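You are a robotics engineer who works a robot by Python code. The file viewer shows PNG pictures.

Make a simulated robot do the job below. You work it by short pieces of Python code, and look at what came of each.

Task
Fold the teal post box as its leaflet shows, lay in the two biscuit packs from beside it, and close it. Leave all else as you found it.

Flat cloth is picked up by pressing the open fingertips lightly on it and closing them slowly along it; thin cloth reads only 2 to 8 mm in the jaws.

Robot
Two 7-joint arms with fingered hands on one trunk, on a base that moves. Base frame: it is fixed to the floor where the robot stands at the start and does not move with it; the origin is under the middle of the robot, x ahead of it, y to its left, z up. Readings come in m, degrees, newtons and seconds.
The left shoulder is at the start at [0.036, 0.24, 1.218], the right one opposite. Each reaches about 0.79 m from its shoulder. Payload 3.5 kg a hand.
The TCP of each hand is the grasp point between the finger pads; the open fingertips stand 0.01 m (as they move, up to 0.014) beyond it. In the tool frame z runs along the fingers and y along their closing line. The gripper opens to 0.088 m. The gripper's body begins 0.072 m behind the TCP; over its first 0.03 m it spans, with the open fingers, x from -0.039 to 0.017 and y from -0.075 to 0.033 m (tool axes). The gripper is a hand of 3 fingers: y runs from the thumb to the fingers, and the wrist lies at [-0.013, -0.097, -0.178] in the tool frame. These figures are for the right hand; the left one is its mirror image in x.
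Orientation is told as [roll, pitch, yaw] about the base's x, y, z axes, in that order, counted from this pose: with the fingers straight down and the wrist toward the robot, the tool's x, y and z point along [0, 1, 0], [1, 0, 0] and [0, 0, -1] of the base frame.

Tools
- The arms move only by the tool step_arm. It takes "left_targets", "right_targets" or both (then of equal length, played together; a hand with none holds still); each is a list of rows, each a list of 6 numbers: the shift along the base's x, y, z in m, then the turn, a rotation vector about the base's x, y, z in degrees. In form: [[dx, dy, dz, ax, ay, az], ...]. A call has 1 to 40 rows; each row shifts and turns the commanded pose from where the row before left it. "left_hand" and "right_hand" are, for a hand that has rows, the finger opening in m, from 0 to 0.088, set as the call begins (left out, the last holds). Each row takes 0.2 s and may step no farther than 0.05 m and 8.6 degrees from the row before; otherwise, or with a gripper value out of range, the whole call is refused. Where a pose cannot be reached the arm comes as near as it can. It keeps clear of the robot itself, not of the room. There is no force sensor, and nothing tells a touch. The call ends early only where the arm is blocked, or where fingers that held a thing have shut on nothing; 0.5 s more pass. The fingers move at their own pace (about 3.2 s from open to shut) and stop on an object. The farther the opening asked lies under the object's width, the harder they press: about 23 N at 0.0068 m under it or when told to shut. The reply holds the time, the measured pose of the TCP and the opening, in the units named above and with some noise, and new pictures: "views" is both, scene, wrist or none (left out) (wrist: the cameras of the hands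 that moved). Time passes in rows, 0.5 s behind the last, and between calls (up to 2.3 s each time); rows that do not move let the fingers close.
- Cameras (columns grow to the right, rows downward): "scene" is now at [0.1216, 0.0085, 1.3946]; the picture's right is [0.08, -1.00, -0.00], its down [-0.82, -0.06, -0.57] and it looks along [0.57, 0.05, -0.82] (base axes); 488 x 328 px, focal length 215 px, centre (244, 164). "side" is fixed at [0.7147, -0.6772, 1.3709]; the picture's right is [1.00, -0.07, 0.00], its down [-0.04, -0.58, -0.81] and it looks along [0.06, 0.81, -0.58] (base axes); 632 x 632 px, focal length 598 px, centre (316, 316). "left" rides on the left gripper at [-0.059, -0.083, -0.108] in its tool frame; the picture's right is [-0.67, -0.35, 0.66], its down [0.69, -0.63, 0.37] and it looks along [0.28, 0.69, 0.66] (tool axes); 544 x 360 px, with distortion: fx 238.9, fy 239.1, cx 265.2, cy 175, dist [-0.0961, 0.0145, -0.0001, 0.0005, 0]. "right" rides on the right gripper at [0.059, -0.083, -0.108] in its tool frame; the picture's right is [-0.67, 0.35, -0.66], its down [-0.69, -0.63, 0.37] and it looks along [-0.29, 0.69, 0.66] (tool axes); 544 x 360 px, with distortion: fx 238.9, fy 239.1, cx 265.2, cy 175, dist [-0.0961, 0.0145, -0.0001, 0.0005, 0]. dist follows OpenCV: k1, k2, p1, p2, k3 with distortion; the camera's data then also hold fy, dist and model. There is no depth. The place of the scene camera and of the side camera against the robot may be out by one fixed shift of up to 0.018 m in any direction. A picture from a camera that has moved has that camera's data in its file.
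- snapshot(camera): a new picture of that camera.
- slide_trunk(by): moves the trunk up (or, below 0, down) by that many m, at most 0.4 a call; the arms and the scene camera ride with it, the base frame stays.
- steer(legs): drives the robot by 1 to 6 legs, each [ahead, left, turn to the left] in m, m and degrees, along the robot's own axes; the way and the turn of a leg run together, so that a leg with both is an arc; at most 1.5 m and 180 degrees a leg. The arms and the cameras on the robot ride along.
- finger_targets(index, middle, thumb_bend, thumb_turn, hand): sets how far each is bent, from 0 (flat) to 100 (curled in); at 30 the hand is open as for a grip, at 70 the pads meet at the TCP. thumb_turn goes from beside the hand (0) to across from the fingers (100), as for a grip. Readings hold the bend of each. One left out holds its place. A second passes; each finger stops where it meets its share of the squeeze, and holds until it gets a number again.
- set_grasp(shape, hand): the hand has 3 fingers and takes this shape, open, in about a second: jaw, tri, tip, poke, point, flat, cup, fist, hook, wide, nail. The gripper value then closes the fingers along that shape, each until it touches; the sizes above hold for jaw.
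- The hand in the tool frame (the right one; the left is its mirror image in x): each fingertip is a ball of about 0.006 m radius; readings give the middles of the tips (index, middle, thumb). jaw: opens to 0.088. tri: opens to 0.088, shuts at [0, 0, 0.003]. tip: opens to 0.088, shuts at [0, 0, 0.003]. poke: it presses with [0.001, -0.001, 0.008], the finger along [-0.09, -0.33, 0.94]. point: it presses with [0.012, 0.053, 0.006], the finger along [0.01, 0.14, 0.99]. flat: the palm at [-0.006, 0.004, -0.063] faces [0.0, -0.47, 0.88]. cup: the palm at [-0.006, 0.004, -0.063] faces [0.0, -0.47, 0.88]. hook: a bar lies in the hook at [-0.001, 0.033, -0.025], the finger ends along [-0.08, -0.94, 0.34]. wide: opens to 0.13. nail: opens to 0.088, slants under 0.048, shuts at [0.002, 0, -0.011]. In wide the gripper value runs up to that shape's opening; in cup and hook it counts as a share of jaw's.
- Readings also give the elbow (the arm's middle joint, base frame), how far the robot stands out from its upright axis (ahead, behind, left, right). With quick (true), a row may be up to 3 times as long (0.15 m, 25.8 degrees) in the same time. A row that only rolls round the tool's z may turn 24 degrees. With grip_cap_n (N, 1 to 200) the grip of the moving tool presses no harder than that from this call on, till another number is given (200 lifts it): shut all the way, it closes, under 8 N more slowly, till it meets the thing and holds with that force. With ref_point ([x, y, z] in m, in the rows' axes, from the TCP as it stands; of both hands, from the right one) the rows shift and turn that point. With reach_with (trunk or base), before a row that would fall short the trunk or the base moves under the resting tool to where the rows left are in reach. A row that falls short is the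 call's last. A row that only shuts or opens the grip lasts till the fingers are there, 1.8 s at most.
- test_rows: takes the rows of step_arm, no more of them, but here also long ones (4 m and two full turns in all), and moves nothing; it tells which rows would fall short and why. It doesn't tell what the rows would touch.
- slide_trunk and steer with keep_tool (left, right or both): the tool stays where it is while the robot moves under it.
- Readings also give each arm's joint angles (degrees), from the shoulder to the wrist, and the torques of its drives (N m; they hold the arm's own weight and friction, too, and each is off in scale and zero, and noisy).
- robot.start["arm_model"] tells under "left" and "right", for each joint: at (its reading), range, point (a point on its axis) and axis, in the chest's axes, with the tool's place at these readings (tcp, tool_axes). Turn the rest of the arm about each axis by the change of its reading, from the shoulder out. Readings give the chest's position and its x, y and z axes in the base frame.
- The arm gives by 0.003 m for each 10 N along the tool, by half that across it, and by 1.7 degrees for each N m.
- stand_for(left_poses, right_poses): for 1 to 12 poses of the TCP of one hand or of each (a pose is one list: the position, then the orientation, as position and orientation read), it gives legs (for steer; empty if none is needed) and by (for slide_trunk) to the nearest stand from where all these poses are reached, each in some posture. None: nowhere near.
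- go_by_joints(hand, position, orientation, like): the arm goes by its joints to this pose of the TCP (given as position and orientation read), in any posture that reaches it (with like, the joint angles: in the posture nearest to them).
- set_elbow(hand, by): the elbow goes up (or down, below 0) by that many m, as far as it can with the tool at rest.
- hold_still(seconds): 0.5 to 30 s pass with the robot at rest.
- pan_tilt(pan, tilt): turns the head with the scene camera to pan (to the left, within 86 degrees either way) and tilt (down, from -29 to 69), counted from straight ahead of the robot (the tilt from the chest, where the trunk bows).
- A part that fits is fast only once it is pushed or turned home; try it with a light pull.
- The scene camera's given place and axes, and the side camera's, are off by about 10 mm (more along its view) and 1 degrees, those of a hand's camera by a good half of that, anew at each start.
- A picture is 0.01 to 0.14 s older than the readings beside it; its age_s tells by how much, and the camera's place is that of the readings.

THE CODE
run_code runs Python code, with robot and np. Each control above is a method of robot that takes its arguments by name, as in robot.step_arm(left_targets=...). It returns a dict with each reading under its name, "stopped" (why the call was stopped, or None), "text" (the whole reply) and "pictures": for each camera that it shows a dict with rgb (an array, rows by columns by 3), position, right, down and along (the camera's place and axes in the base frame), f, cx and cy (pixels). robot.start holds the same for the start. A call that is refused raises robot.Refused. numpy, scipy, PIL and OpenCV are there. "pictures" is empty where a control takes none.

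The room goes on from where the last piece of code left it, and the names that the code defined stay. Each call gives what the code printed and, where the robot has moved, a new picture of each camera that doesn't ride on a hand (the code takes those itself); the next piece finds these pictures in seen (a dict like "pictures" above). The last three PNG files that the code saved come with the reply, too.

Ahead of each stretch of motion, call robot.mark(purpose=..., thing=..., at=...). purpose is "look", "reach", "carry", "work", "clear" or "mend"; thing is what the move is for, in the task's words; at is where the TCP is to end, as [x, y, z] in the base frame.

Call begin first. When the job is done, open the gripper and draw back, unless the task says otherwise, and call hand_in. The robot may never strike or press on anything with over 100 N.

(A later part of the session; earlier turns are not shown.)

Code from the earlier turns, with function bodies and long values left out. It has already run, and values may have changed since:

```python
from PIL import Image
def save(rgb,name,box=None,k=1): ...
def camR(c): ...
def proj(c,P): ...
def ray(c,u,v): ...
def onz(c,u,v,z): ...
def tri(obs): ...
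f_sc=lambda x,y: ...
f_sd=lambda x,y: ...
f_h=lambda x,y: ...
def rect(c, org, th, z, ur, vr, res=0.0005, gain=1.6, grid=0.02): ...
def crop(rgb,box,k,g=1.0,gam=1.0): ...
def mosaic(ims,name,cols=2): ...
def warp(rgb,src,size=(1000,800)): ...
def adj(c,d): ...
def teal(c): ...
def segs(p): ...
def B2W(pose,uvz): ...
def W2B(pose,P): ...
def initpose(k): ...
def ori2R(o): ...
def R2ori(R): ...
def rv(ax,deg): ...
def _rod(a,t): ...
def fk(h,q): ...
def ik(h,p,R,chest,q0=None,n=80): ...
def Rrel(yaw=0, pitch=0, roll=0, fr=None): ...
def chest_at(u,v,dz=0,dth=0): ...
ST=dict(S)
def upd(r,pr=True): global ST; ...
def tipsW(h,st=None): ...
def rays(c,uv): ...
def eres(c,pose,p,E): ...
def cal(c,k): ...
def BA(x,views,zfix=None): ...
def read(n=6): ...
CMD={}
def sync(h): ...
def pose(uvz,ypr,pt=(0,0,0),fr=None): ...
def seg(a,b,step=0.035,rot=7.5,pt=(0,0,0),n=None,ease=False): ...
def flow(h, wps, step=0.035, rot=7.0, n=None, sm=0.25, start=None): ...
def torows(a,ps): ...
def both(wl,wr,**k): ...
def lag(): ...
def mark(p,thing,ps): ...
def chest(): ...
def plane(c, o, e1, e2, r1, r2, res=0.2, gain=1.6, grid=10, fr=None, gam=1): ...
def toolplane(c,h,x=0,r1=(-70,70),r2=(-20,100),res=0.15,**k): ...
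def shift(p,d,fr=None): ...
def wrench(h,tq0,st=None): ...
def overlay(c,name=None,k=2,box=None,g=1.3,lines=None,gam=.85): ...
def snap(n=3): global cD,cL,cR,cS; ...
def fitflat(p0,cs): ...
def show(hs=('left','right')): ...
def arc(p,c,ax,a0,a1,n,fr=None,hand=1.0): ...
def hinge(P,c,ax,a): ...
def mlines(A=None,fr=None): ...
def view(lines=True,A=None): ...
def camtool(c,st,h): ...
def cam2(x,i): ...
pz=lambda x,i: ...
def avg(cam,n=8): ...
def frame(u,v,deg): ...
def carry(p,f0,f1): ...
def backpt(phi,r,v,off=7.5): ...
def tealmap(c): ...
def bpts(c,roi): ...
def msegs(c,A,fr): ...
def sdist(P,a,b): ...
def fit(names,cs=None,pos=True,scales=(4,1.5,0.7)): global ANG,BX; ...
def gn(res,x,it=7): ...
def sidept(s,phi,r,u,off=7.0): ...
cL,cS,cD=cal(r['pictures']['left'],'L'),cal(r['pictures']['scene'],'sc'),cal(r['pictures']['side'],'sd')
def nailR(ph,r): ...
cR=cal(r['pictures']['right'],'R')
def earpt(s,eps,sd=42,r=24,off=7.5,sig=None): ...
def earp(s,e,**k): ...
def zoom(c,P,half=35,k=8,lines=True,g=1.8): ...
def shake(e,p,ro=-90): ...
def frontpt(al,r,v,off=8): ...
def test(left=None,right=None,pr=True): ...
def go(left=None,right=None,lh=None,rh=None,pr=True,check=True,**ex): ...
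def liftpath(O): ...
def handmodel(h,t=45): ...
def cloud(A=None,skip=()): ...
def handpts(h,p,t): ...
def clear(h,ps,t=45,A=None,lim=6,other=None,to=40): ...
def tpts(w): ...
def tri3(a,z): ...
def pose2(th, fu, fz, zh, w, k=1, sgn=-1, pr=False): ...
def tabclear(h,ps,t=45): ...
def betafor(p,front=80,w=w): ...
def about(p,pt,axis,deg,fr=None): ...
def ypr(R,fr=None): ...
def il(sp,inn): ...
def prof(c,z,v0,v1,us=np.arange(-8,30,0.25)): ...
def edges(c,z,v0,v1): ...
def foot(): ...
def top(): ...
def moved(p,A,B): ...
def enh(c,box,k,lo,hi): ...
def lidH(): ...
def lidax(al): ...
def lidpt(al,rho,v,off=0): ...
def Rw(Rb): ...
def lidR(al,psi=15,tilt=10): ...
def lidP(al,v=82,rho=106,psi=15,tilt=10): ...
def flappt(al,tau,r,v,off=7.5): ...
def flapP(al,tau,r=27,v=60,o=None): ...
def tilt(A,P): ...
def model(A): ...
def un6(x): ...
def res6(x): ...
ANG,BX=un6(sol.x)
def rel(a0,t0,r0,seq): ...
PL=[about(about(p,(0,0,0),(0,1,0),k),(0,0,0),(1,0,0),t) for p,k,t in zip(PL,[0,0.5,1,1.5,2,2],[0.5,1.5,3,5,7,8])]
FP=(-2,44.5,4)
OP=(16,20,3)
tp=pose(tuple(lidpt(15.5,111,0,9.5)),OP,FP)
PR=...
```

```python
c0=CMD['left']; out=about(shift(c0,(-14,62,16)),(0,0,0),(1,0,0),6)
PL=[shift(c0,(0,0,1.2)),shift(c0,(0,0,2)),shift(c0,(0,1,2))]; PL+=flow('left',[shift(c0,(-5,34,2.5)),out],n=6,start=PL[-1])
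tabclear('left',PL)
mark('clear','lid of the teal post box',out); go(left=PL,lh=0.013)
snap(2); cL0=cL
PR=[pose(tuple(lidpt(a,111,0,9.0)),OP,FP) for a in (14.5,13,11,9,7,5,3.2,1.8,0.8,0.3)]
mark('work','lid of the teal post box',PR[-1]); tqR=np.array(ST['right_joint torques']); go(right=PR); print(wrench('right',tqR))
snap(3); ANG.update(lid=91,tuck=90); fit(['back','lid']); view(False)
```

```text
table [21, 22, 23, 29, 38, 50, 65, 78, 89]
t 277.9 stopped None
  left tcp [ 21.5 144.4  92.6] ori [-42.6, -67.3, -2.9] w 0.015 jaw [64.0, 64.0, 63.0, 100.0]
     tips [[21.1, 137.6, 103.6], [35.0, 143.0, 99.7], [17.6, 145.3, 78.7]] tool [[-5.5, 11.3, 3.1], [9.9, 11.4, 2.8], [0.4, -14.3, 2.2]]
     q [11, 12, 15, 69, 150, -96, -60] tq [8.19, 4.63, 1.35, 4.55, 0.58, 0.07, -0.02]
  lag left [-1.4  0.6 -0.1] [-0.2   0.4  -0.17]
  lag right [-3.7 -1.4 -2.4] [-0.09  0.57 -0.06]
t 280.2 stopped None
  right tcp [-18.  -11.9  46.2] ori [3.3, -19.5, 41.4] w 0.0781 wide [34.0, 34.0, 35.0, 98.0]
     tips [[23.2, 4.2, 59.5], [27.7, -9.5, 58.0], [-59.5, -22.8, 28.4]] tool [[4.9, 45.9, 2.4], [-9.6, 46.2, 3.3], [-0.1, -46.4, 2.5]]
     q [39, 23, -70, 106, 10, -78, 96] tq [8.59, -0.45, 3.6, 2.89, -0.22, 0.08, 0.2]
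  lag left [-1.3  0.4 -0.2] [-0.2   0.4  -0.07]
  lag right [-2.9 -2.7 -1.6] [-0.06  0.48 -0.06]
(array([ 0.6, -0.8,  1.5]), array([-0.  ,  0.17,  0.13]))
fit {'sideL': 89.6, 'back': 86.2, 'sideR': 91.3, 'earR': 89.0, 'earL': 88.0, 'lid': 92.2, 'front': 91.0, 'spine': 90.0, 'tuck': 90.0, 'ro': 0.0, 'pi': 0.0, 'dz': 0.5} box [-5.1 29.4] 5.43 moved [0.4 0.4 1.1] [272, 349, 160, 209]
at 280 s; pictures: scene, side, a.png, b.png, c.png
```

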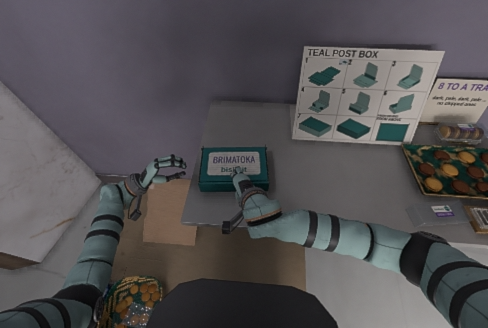

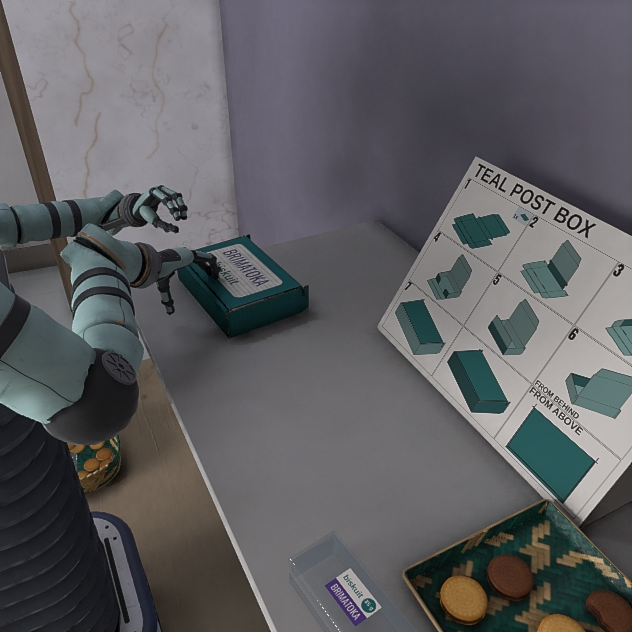

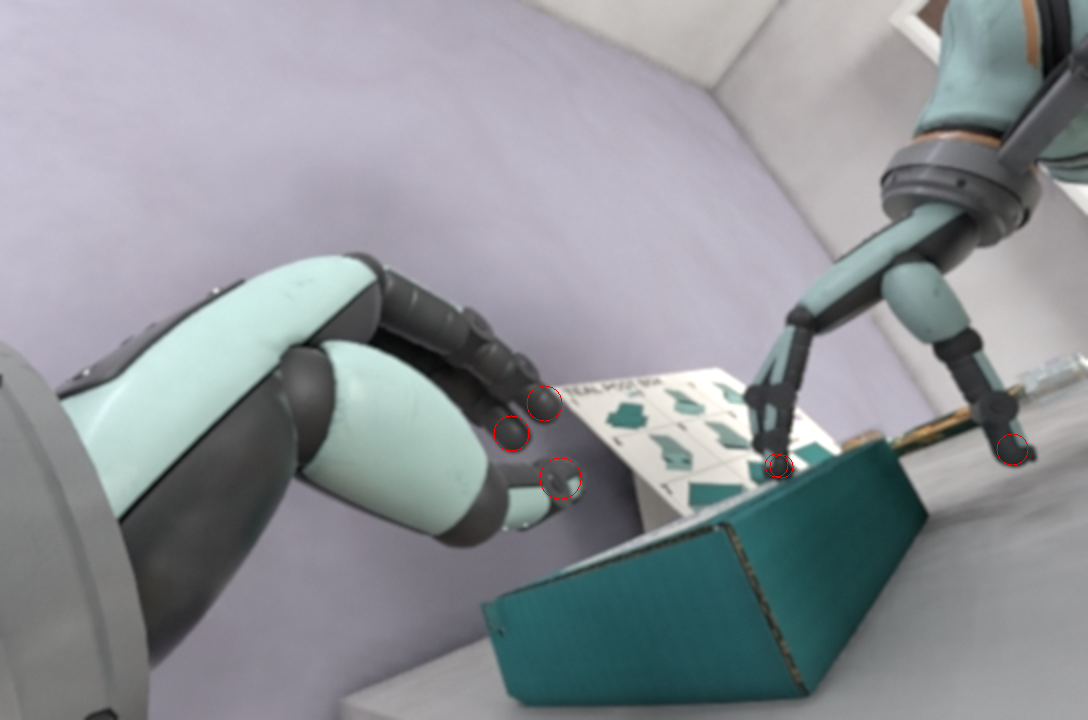

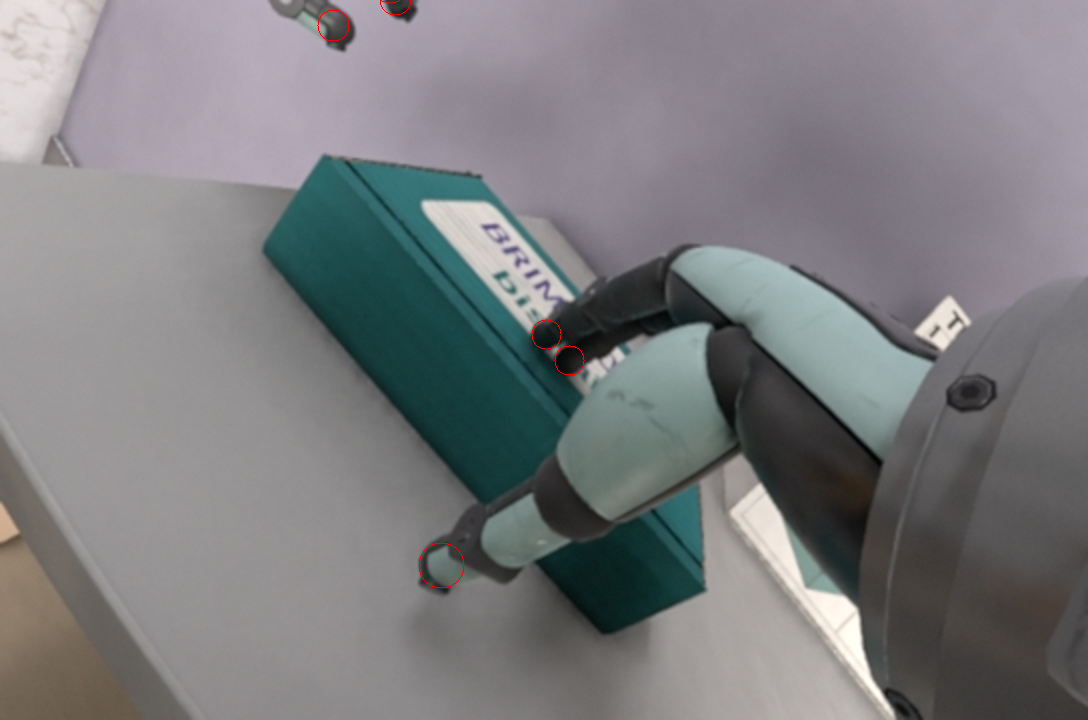

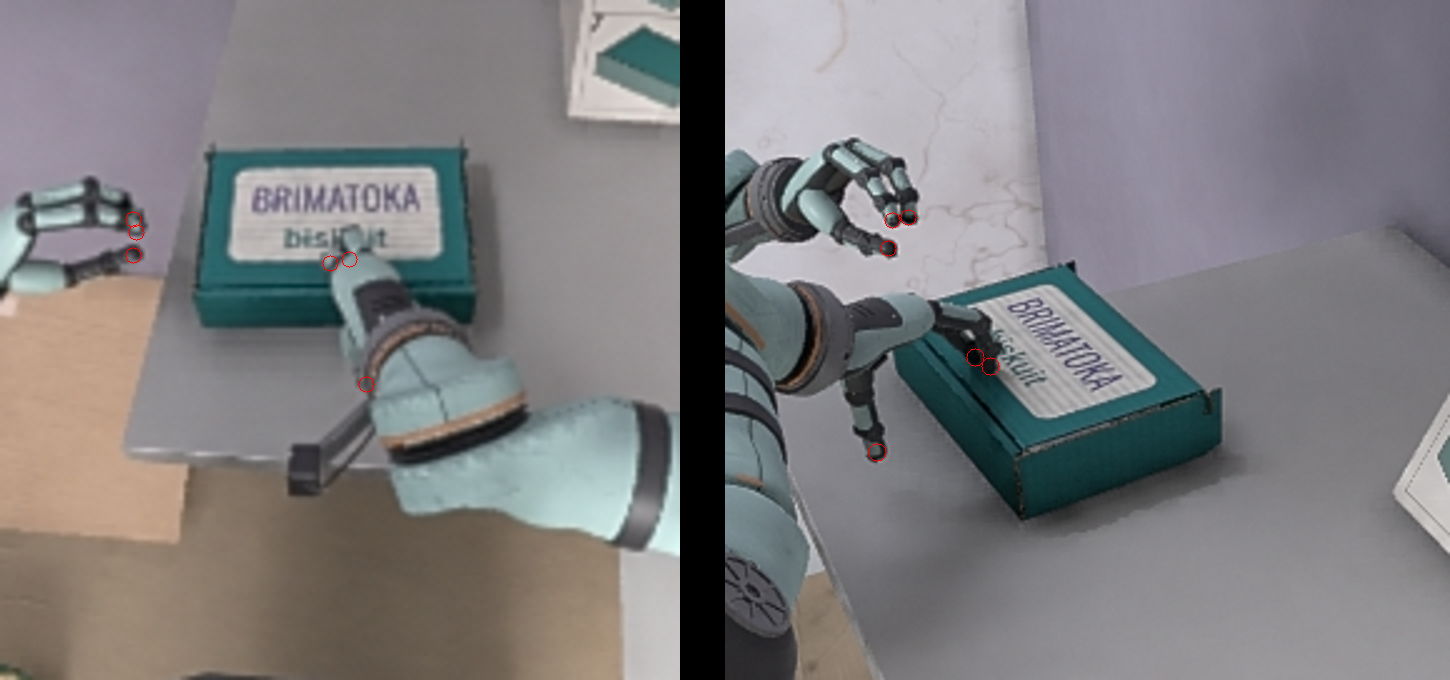

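```python
p=shift(CMD['right'],(0,0,-4)); go(right=seg(CMD['right'],p,n=2)+[p]); print(wrench('right',tqR))
snap(3); cL0=cL; cD0=cD
up=shift(p,(-8,-6,36)); mark('clear','teal post box',up); go(right=flow('right',[up],n=5))
snap(3); fit(['back','lid'])
mosaic([overlay(c,None,3,(230,200,480,360),1.7,None) for c in (cL0,cL)],'a.png'); mosaic([overlay(c,None,5,(170,220,320,345),1.9,None) for c in (cD0,cD)],'b.png'); overlay(cR,'c.png',2,None,1.5,None)
```

```text
t 281.1 stopped None
  right tcp [-19.  -12.5  42.2] ori [3.1, -19.3, 41.4] w 0.078 wide [34.0, 33.0, 35.0, 98.0]
     tips [[22.6, 2.8, 55.4], [27.1, -11.1, 53.5], [-60.7, -22.7, 24.5]] tool [[4.9, 45.9, 2.4], [-9.7, 46.3, 3.7], [-0.1, -46.4, 2.5]]
     q [39, 23, -71, 105, 9, -78, 96] tq [7.48, -0.21, 3.81, 2.85, -0.13, -0.06, 0.17]
  lag left [-1.3  0.5 -0.3] [-0.31  0.35 -0.25]
  lag right [-3.1 -3.4 -1.6] [-0.3   0.61 -0.12]
(array([1.5, 0.7, 1. ]), array([-0.02,  0.11,  0.12]))
t 282.7 stopped None
  right tcp [-25.6 -16.6  77. ] ori [3.2, -19.2, 41.4] w 0.0786 wide [34.0, 33.0, 35.0, 98.0]
     tips [[16.1, -1.3, 90.1], [20.0, -13.9, 89.7], [-67.3, -26.8, 59.4]] tool [[4.9, 45.9, 2.4], [-8.3, 46.6, 2.3], [-0.1, -46.4, 2.5]]
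     q [39, 24, -68, 112, 15, -84, 95] tq [8.69, -0.12, 3.81, 3.08, -0.33, 0.03, 0.16]
  lag left [-1.3  0.4 -0.2] [-0.27  0.44 -0.15]
  lag right [-1.9 -1.3 -2.8] [-0.25  0.73 -0.09]
fit {'sideL': 89.6, 'back': 85.9, 'sideR': 91.3, 'earR': 89.0, 'earL': 88.0, 'lid': 89.6, 'front': 91.0, 'spine': 90.0, 'tuck': 90.0, 'ro': 0.0, 'pi': 0.0, 'dz': 0.5} box [-5.7 29.2] 5.43 moved [-0.6 -0.2 -0. ] [336, 336, 157, 223]
at 283 s; pictures: scene, side, a.png, b.png, c.png
```

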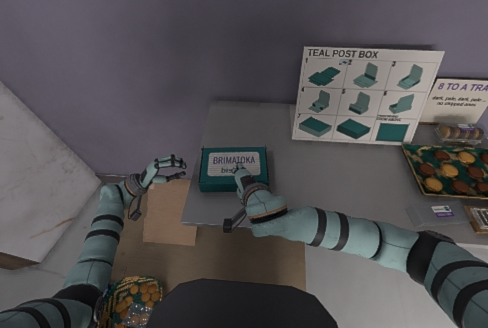

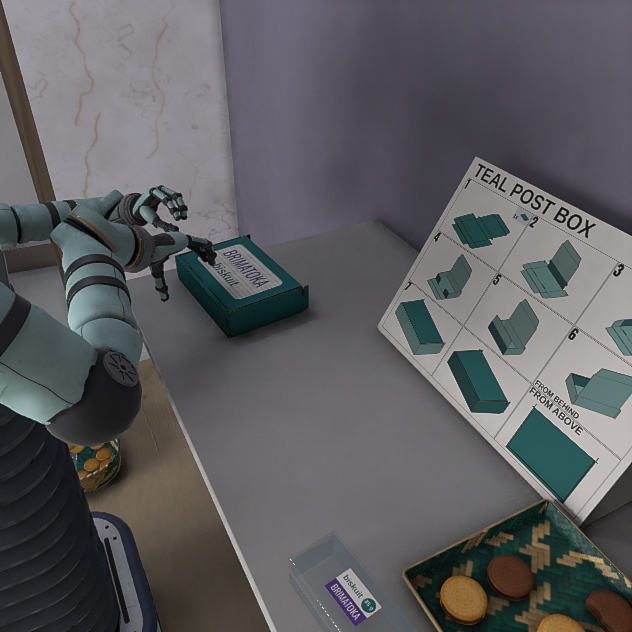

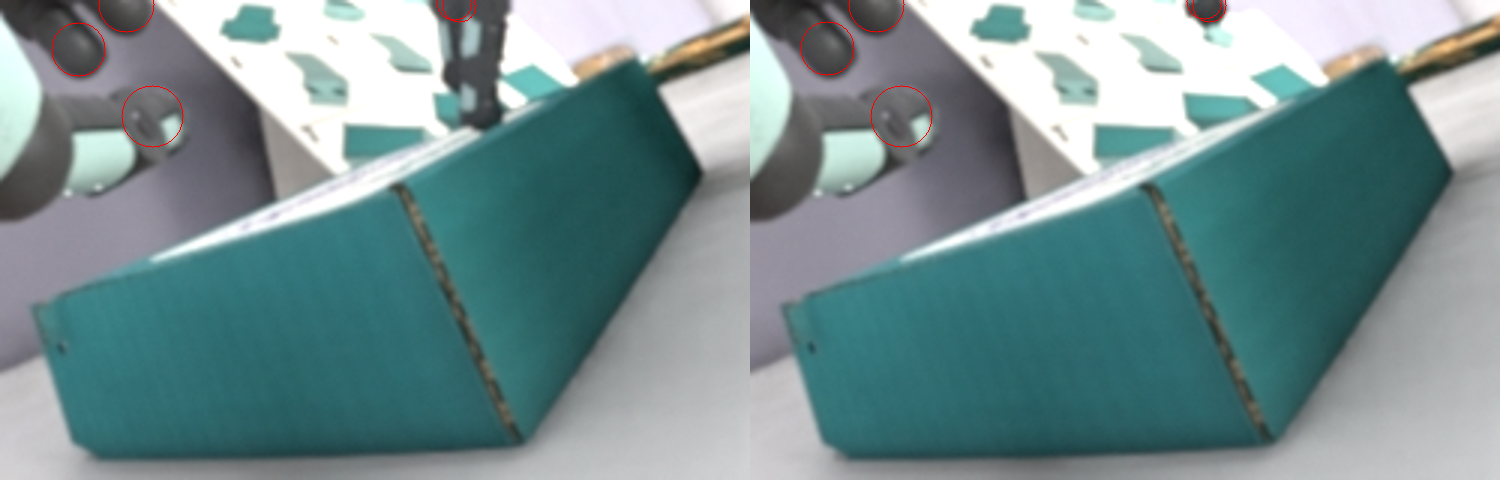

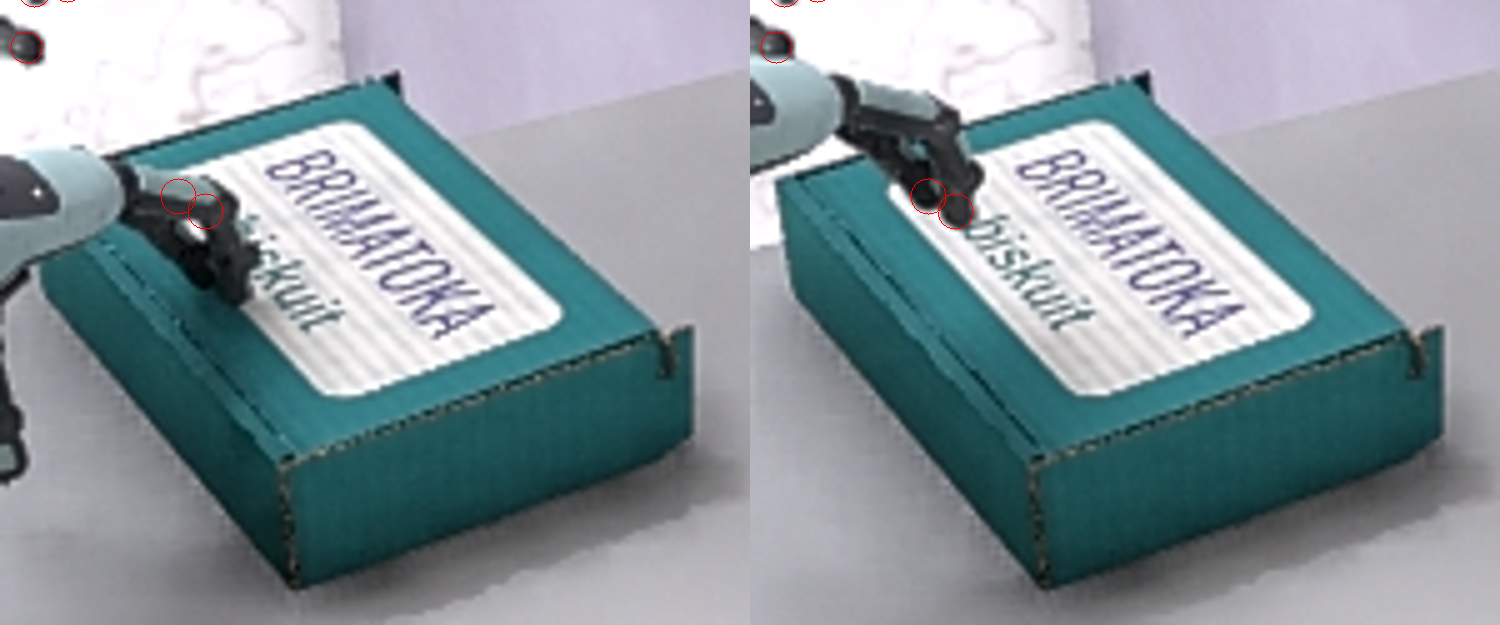

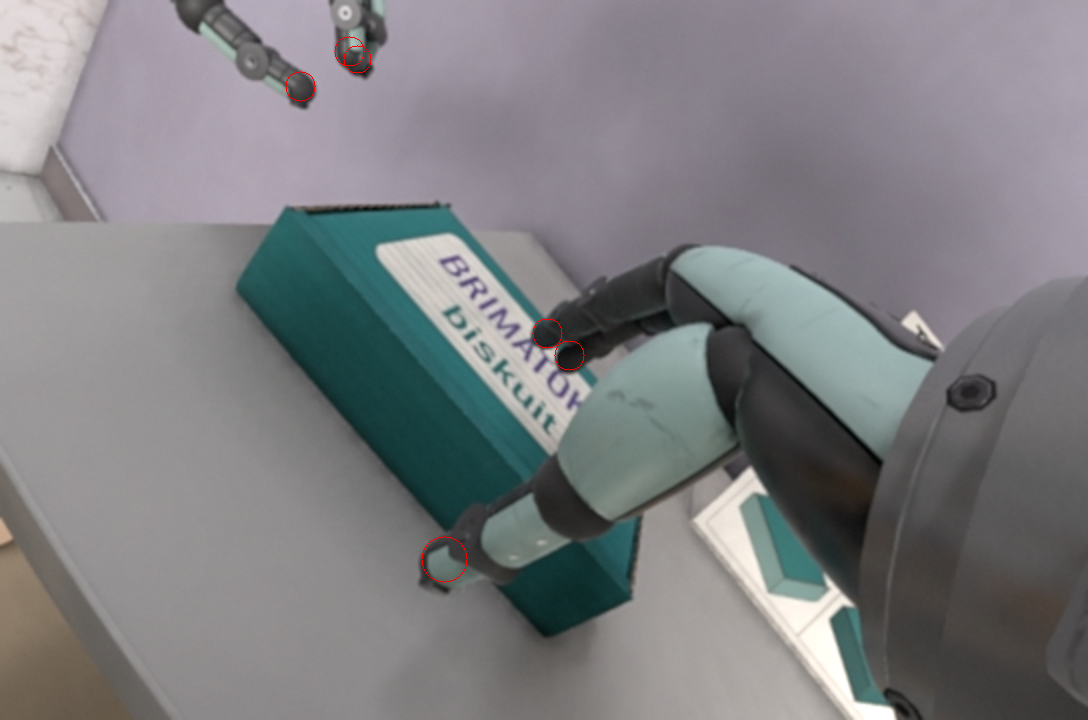

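```python
pr_=pose((-30,-190,170),(22,22,4)); pl=about(shift(CMD['left'],(-50,60,75)),(0,0,0),(1,0,0),-20)
PR=flow('right',[pr_],n=9); PL=flow('left',[pl],n=9); tabclear('left',PL)
cD0=cD
mark('clear','teal post box',pr_); go(left=PL,right=PR,lh=0.088,rh=0.088)
upd(robot.hold_still(seconds=4),False); show()
snap(4)
mosaic([overlay(c,None,5,(170,220,320,345),1.9,None) for c in (cD0,cD)],'a.png')
s0=robot.start['pictures']['side']['rgb']
mosaic([Image.fromarray(np.clip(np.asarray(x,float)*1.4,0,255).astype(np.uint8)) for x in (s0,cD['rgb'])],'b.png')
mosaic([overlay(cS,None,7,(180,125,290,215),1.7,None),overlay(cD,None,2.5,(370,150,632,520),1.3,None)],'c.png')
```

```text
table [94, 100, 107, 115, 123, 131, 139, 146, 151]
t 285.8 stopped None
  left tcp [-24.2 203.1 168.1] ori [-97.9, -69.2, 49.2] w 0.087 jaw [32.0, 30.0, 33.0, 98.0]
     tips [[-12.5, 205.2, 214.2], [1.7, 209.3, 211.3], [-40.7, 194.9, 122.0]] tool [[-5.1, 47.2, 3.0], [9.7, 49.7, 2.4], [-0.6, -49.6, 1.6]]
     q [6, 3, 31, 81, 164, -108, -37] tq [6.07, 4.26, 0.24, 4.53, 0.43, 0.19, -0.03]
  right tcp [ -29.4 -190.8  168.4] ori [4.4, -21.5, 47.9] w 0.0879 wide [30.0, 30.0, 30.0, 97.0]
     tips [[12.6, -169.6, 185.5], [18.6, -181.4, 183.1], [-72.9, -206.5, 149.0]] tool [[5.2, 49.8, 1.6], [-8.1, 50.3, 3.4], [0.2, -50.1, 1.1]]
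     q [40, 68, -58, 134, 27, -56, 85] tq [7.21, 6.02, 4.79, 1.61, -0.26, 0.07, 0.17]
  lag left [-0.  -0.1  0.4] [-0.06  0.26 -0.09]
  lag right [ 0.6 -0.7 -1.6] [-0.12  0.43 -0.17]
t 289.8 stopped None
  left tcp [-24.2 203.1 168.1] ori [-97.9, -69.2, 49.3] w 0.087 jaw [32.0, 30.0, 33.0, 98.0]
     tips [[-12.5, 205.2, 214.2], [1.6, 209.3, 211.3], [-40.7, 194.9, 122.0]] tool [[-5.1, 47.2, 3.0], [9.7, 49.7, 2.4], [-0.6, -49.6, 1.6]]
     q [6, 3, 31, 81, 164, -108, -37] tq [5.87, 3.62, 0.38, 4.6, 0.45, 0.14, 0.0]
  right tcp [ -28.7 -191.4  170.4] ori [4.4, -21.5, 47.9] w 0.0879 wide [30.0, 30.0, 30.0, 97.0]
     tips [[13.4, -170.3, 187.5], [19.3, -182.1, 185.1], [-72.1, -207.1, 151.0]] tool [[5.2, 49.8, 1.6], [-8.1, 50.3, 3.4], [0.2, -50.1, 1.1]]
     q [40, 68, -58, 134, 27, -56, 85] tq [7.64, 6.03, 4.89, 1.7, -0.25, 0.1, 0.17]
at 290 s; pictures: scene, side, a.png, b.png, c.png
```

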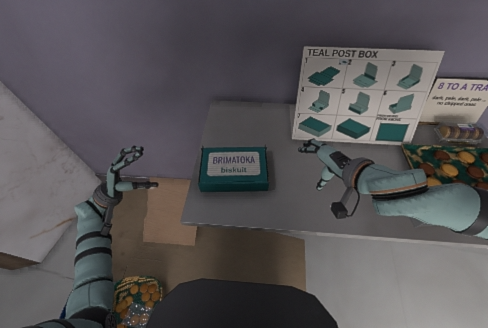

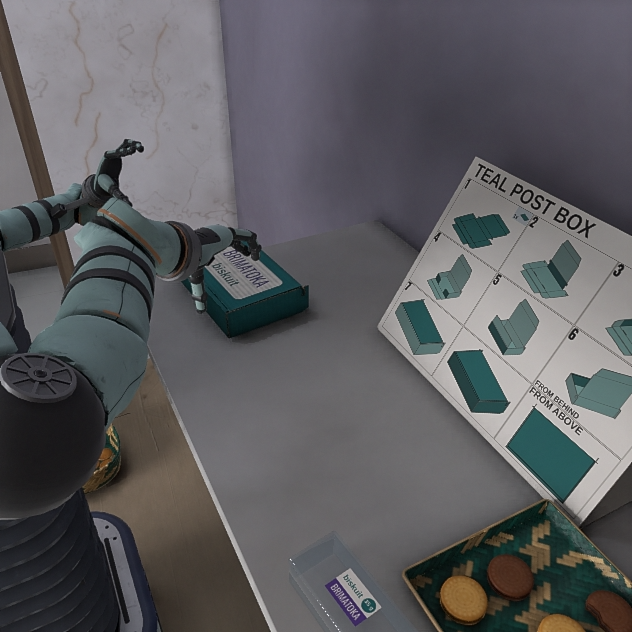

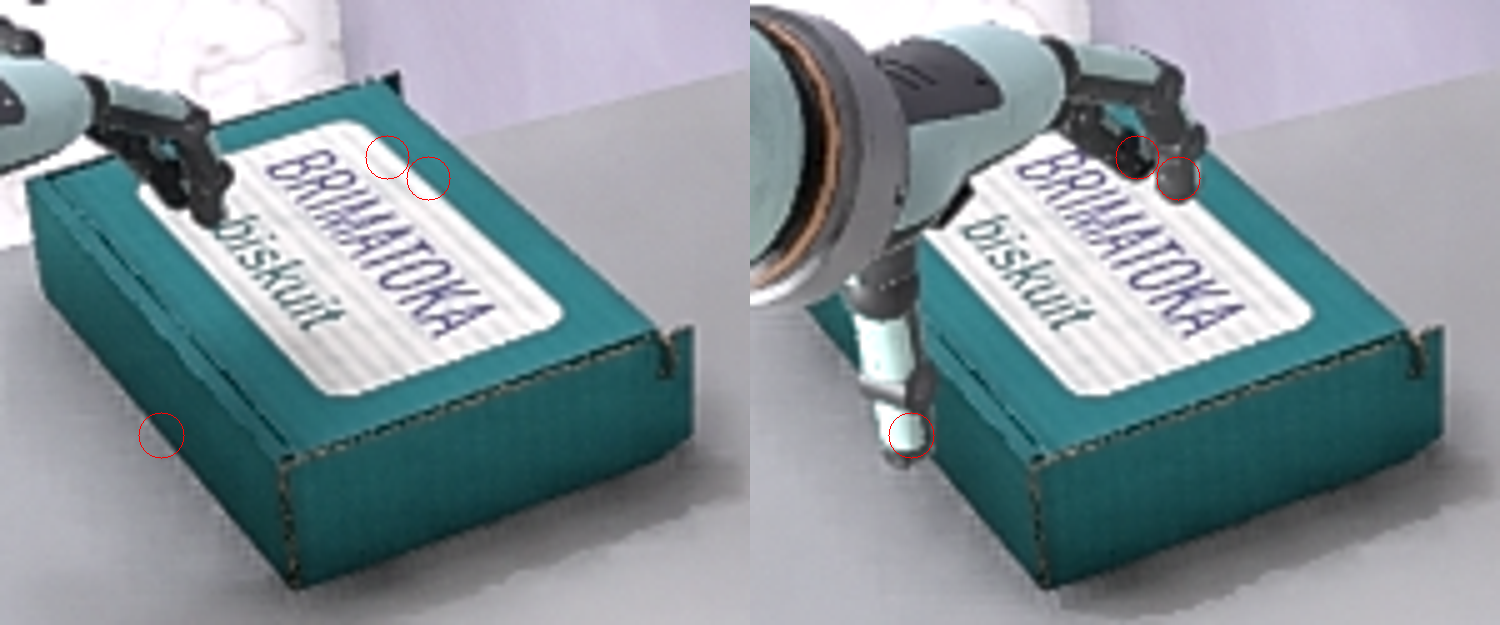

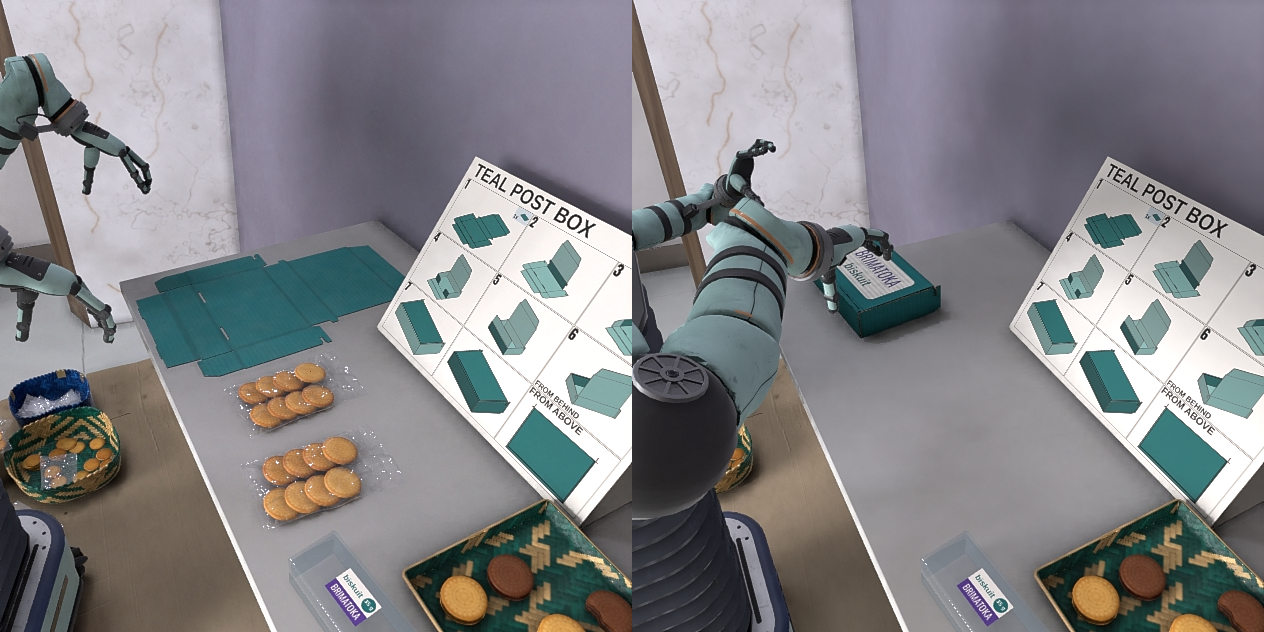

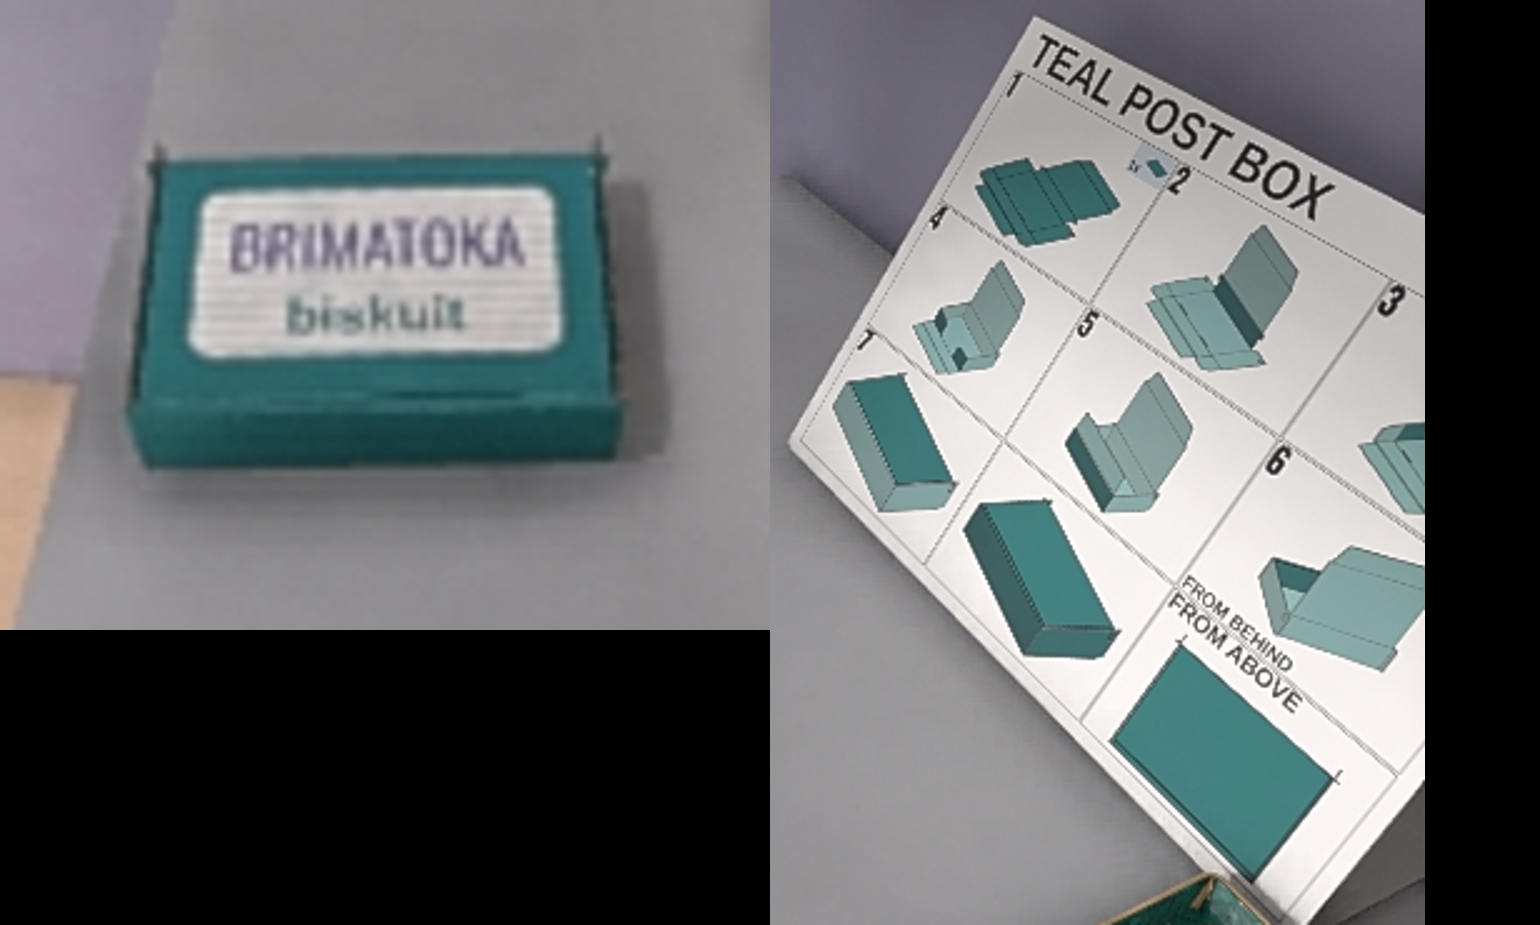

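Request:
hand_in()

```text
Handed in.
```

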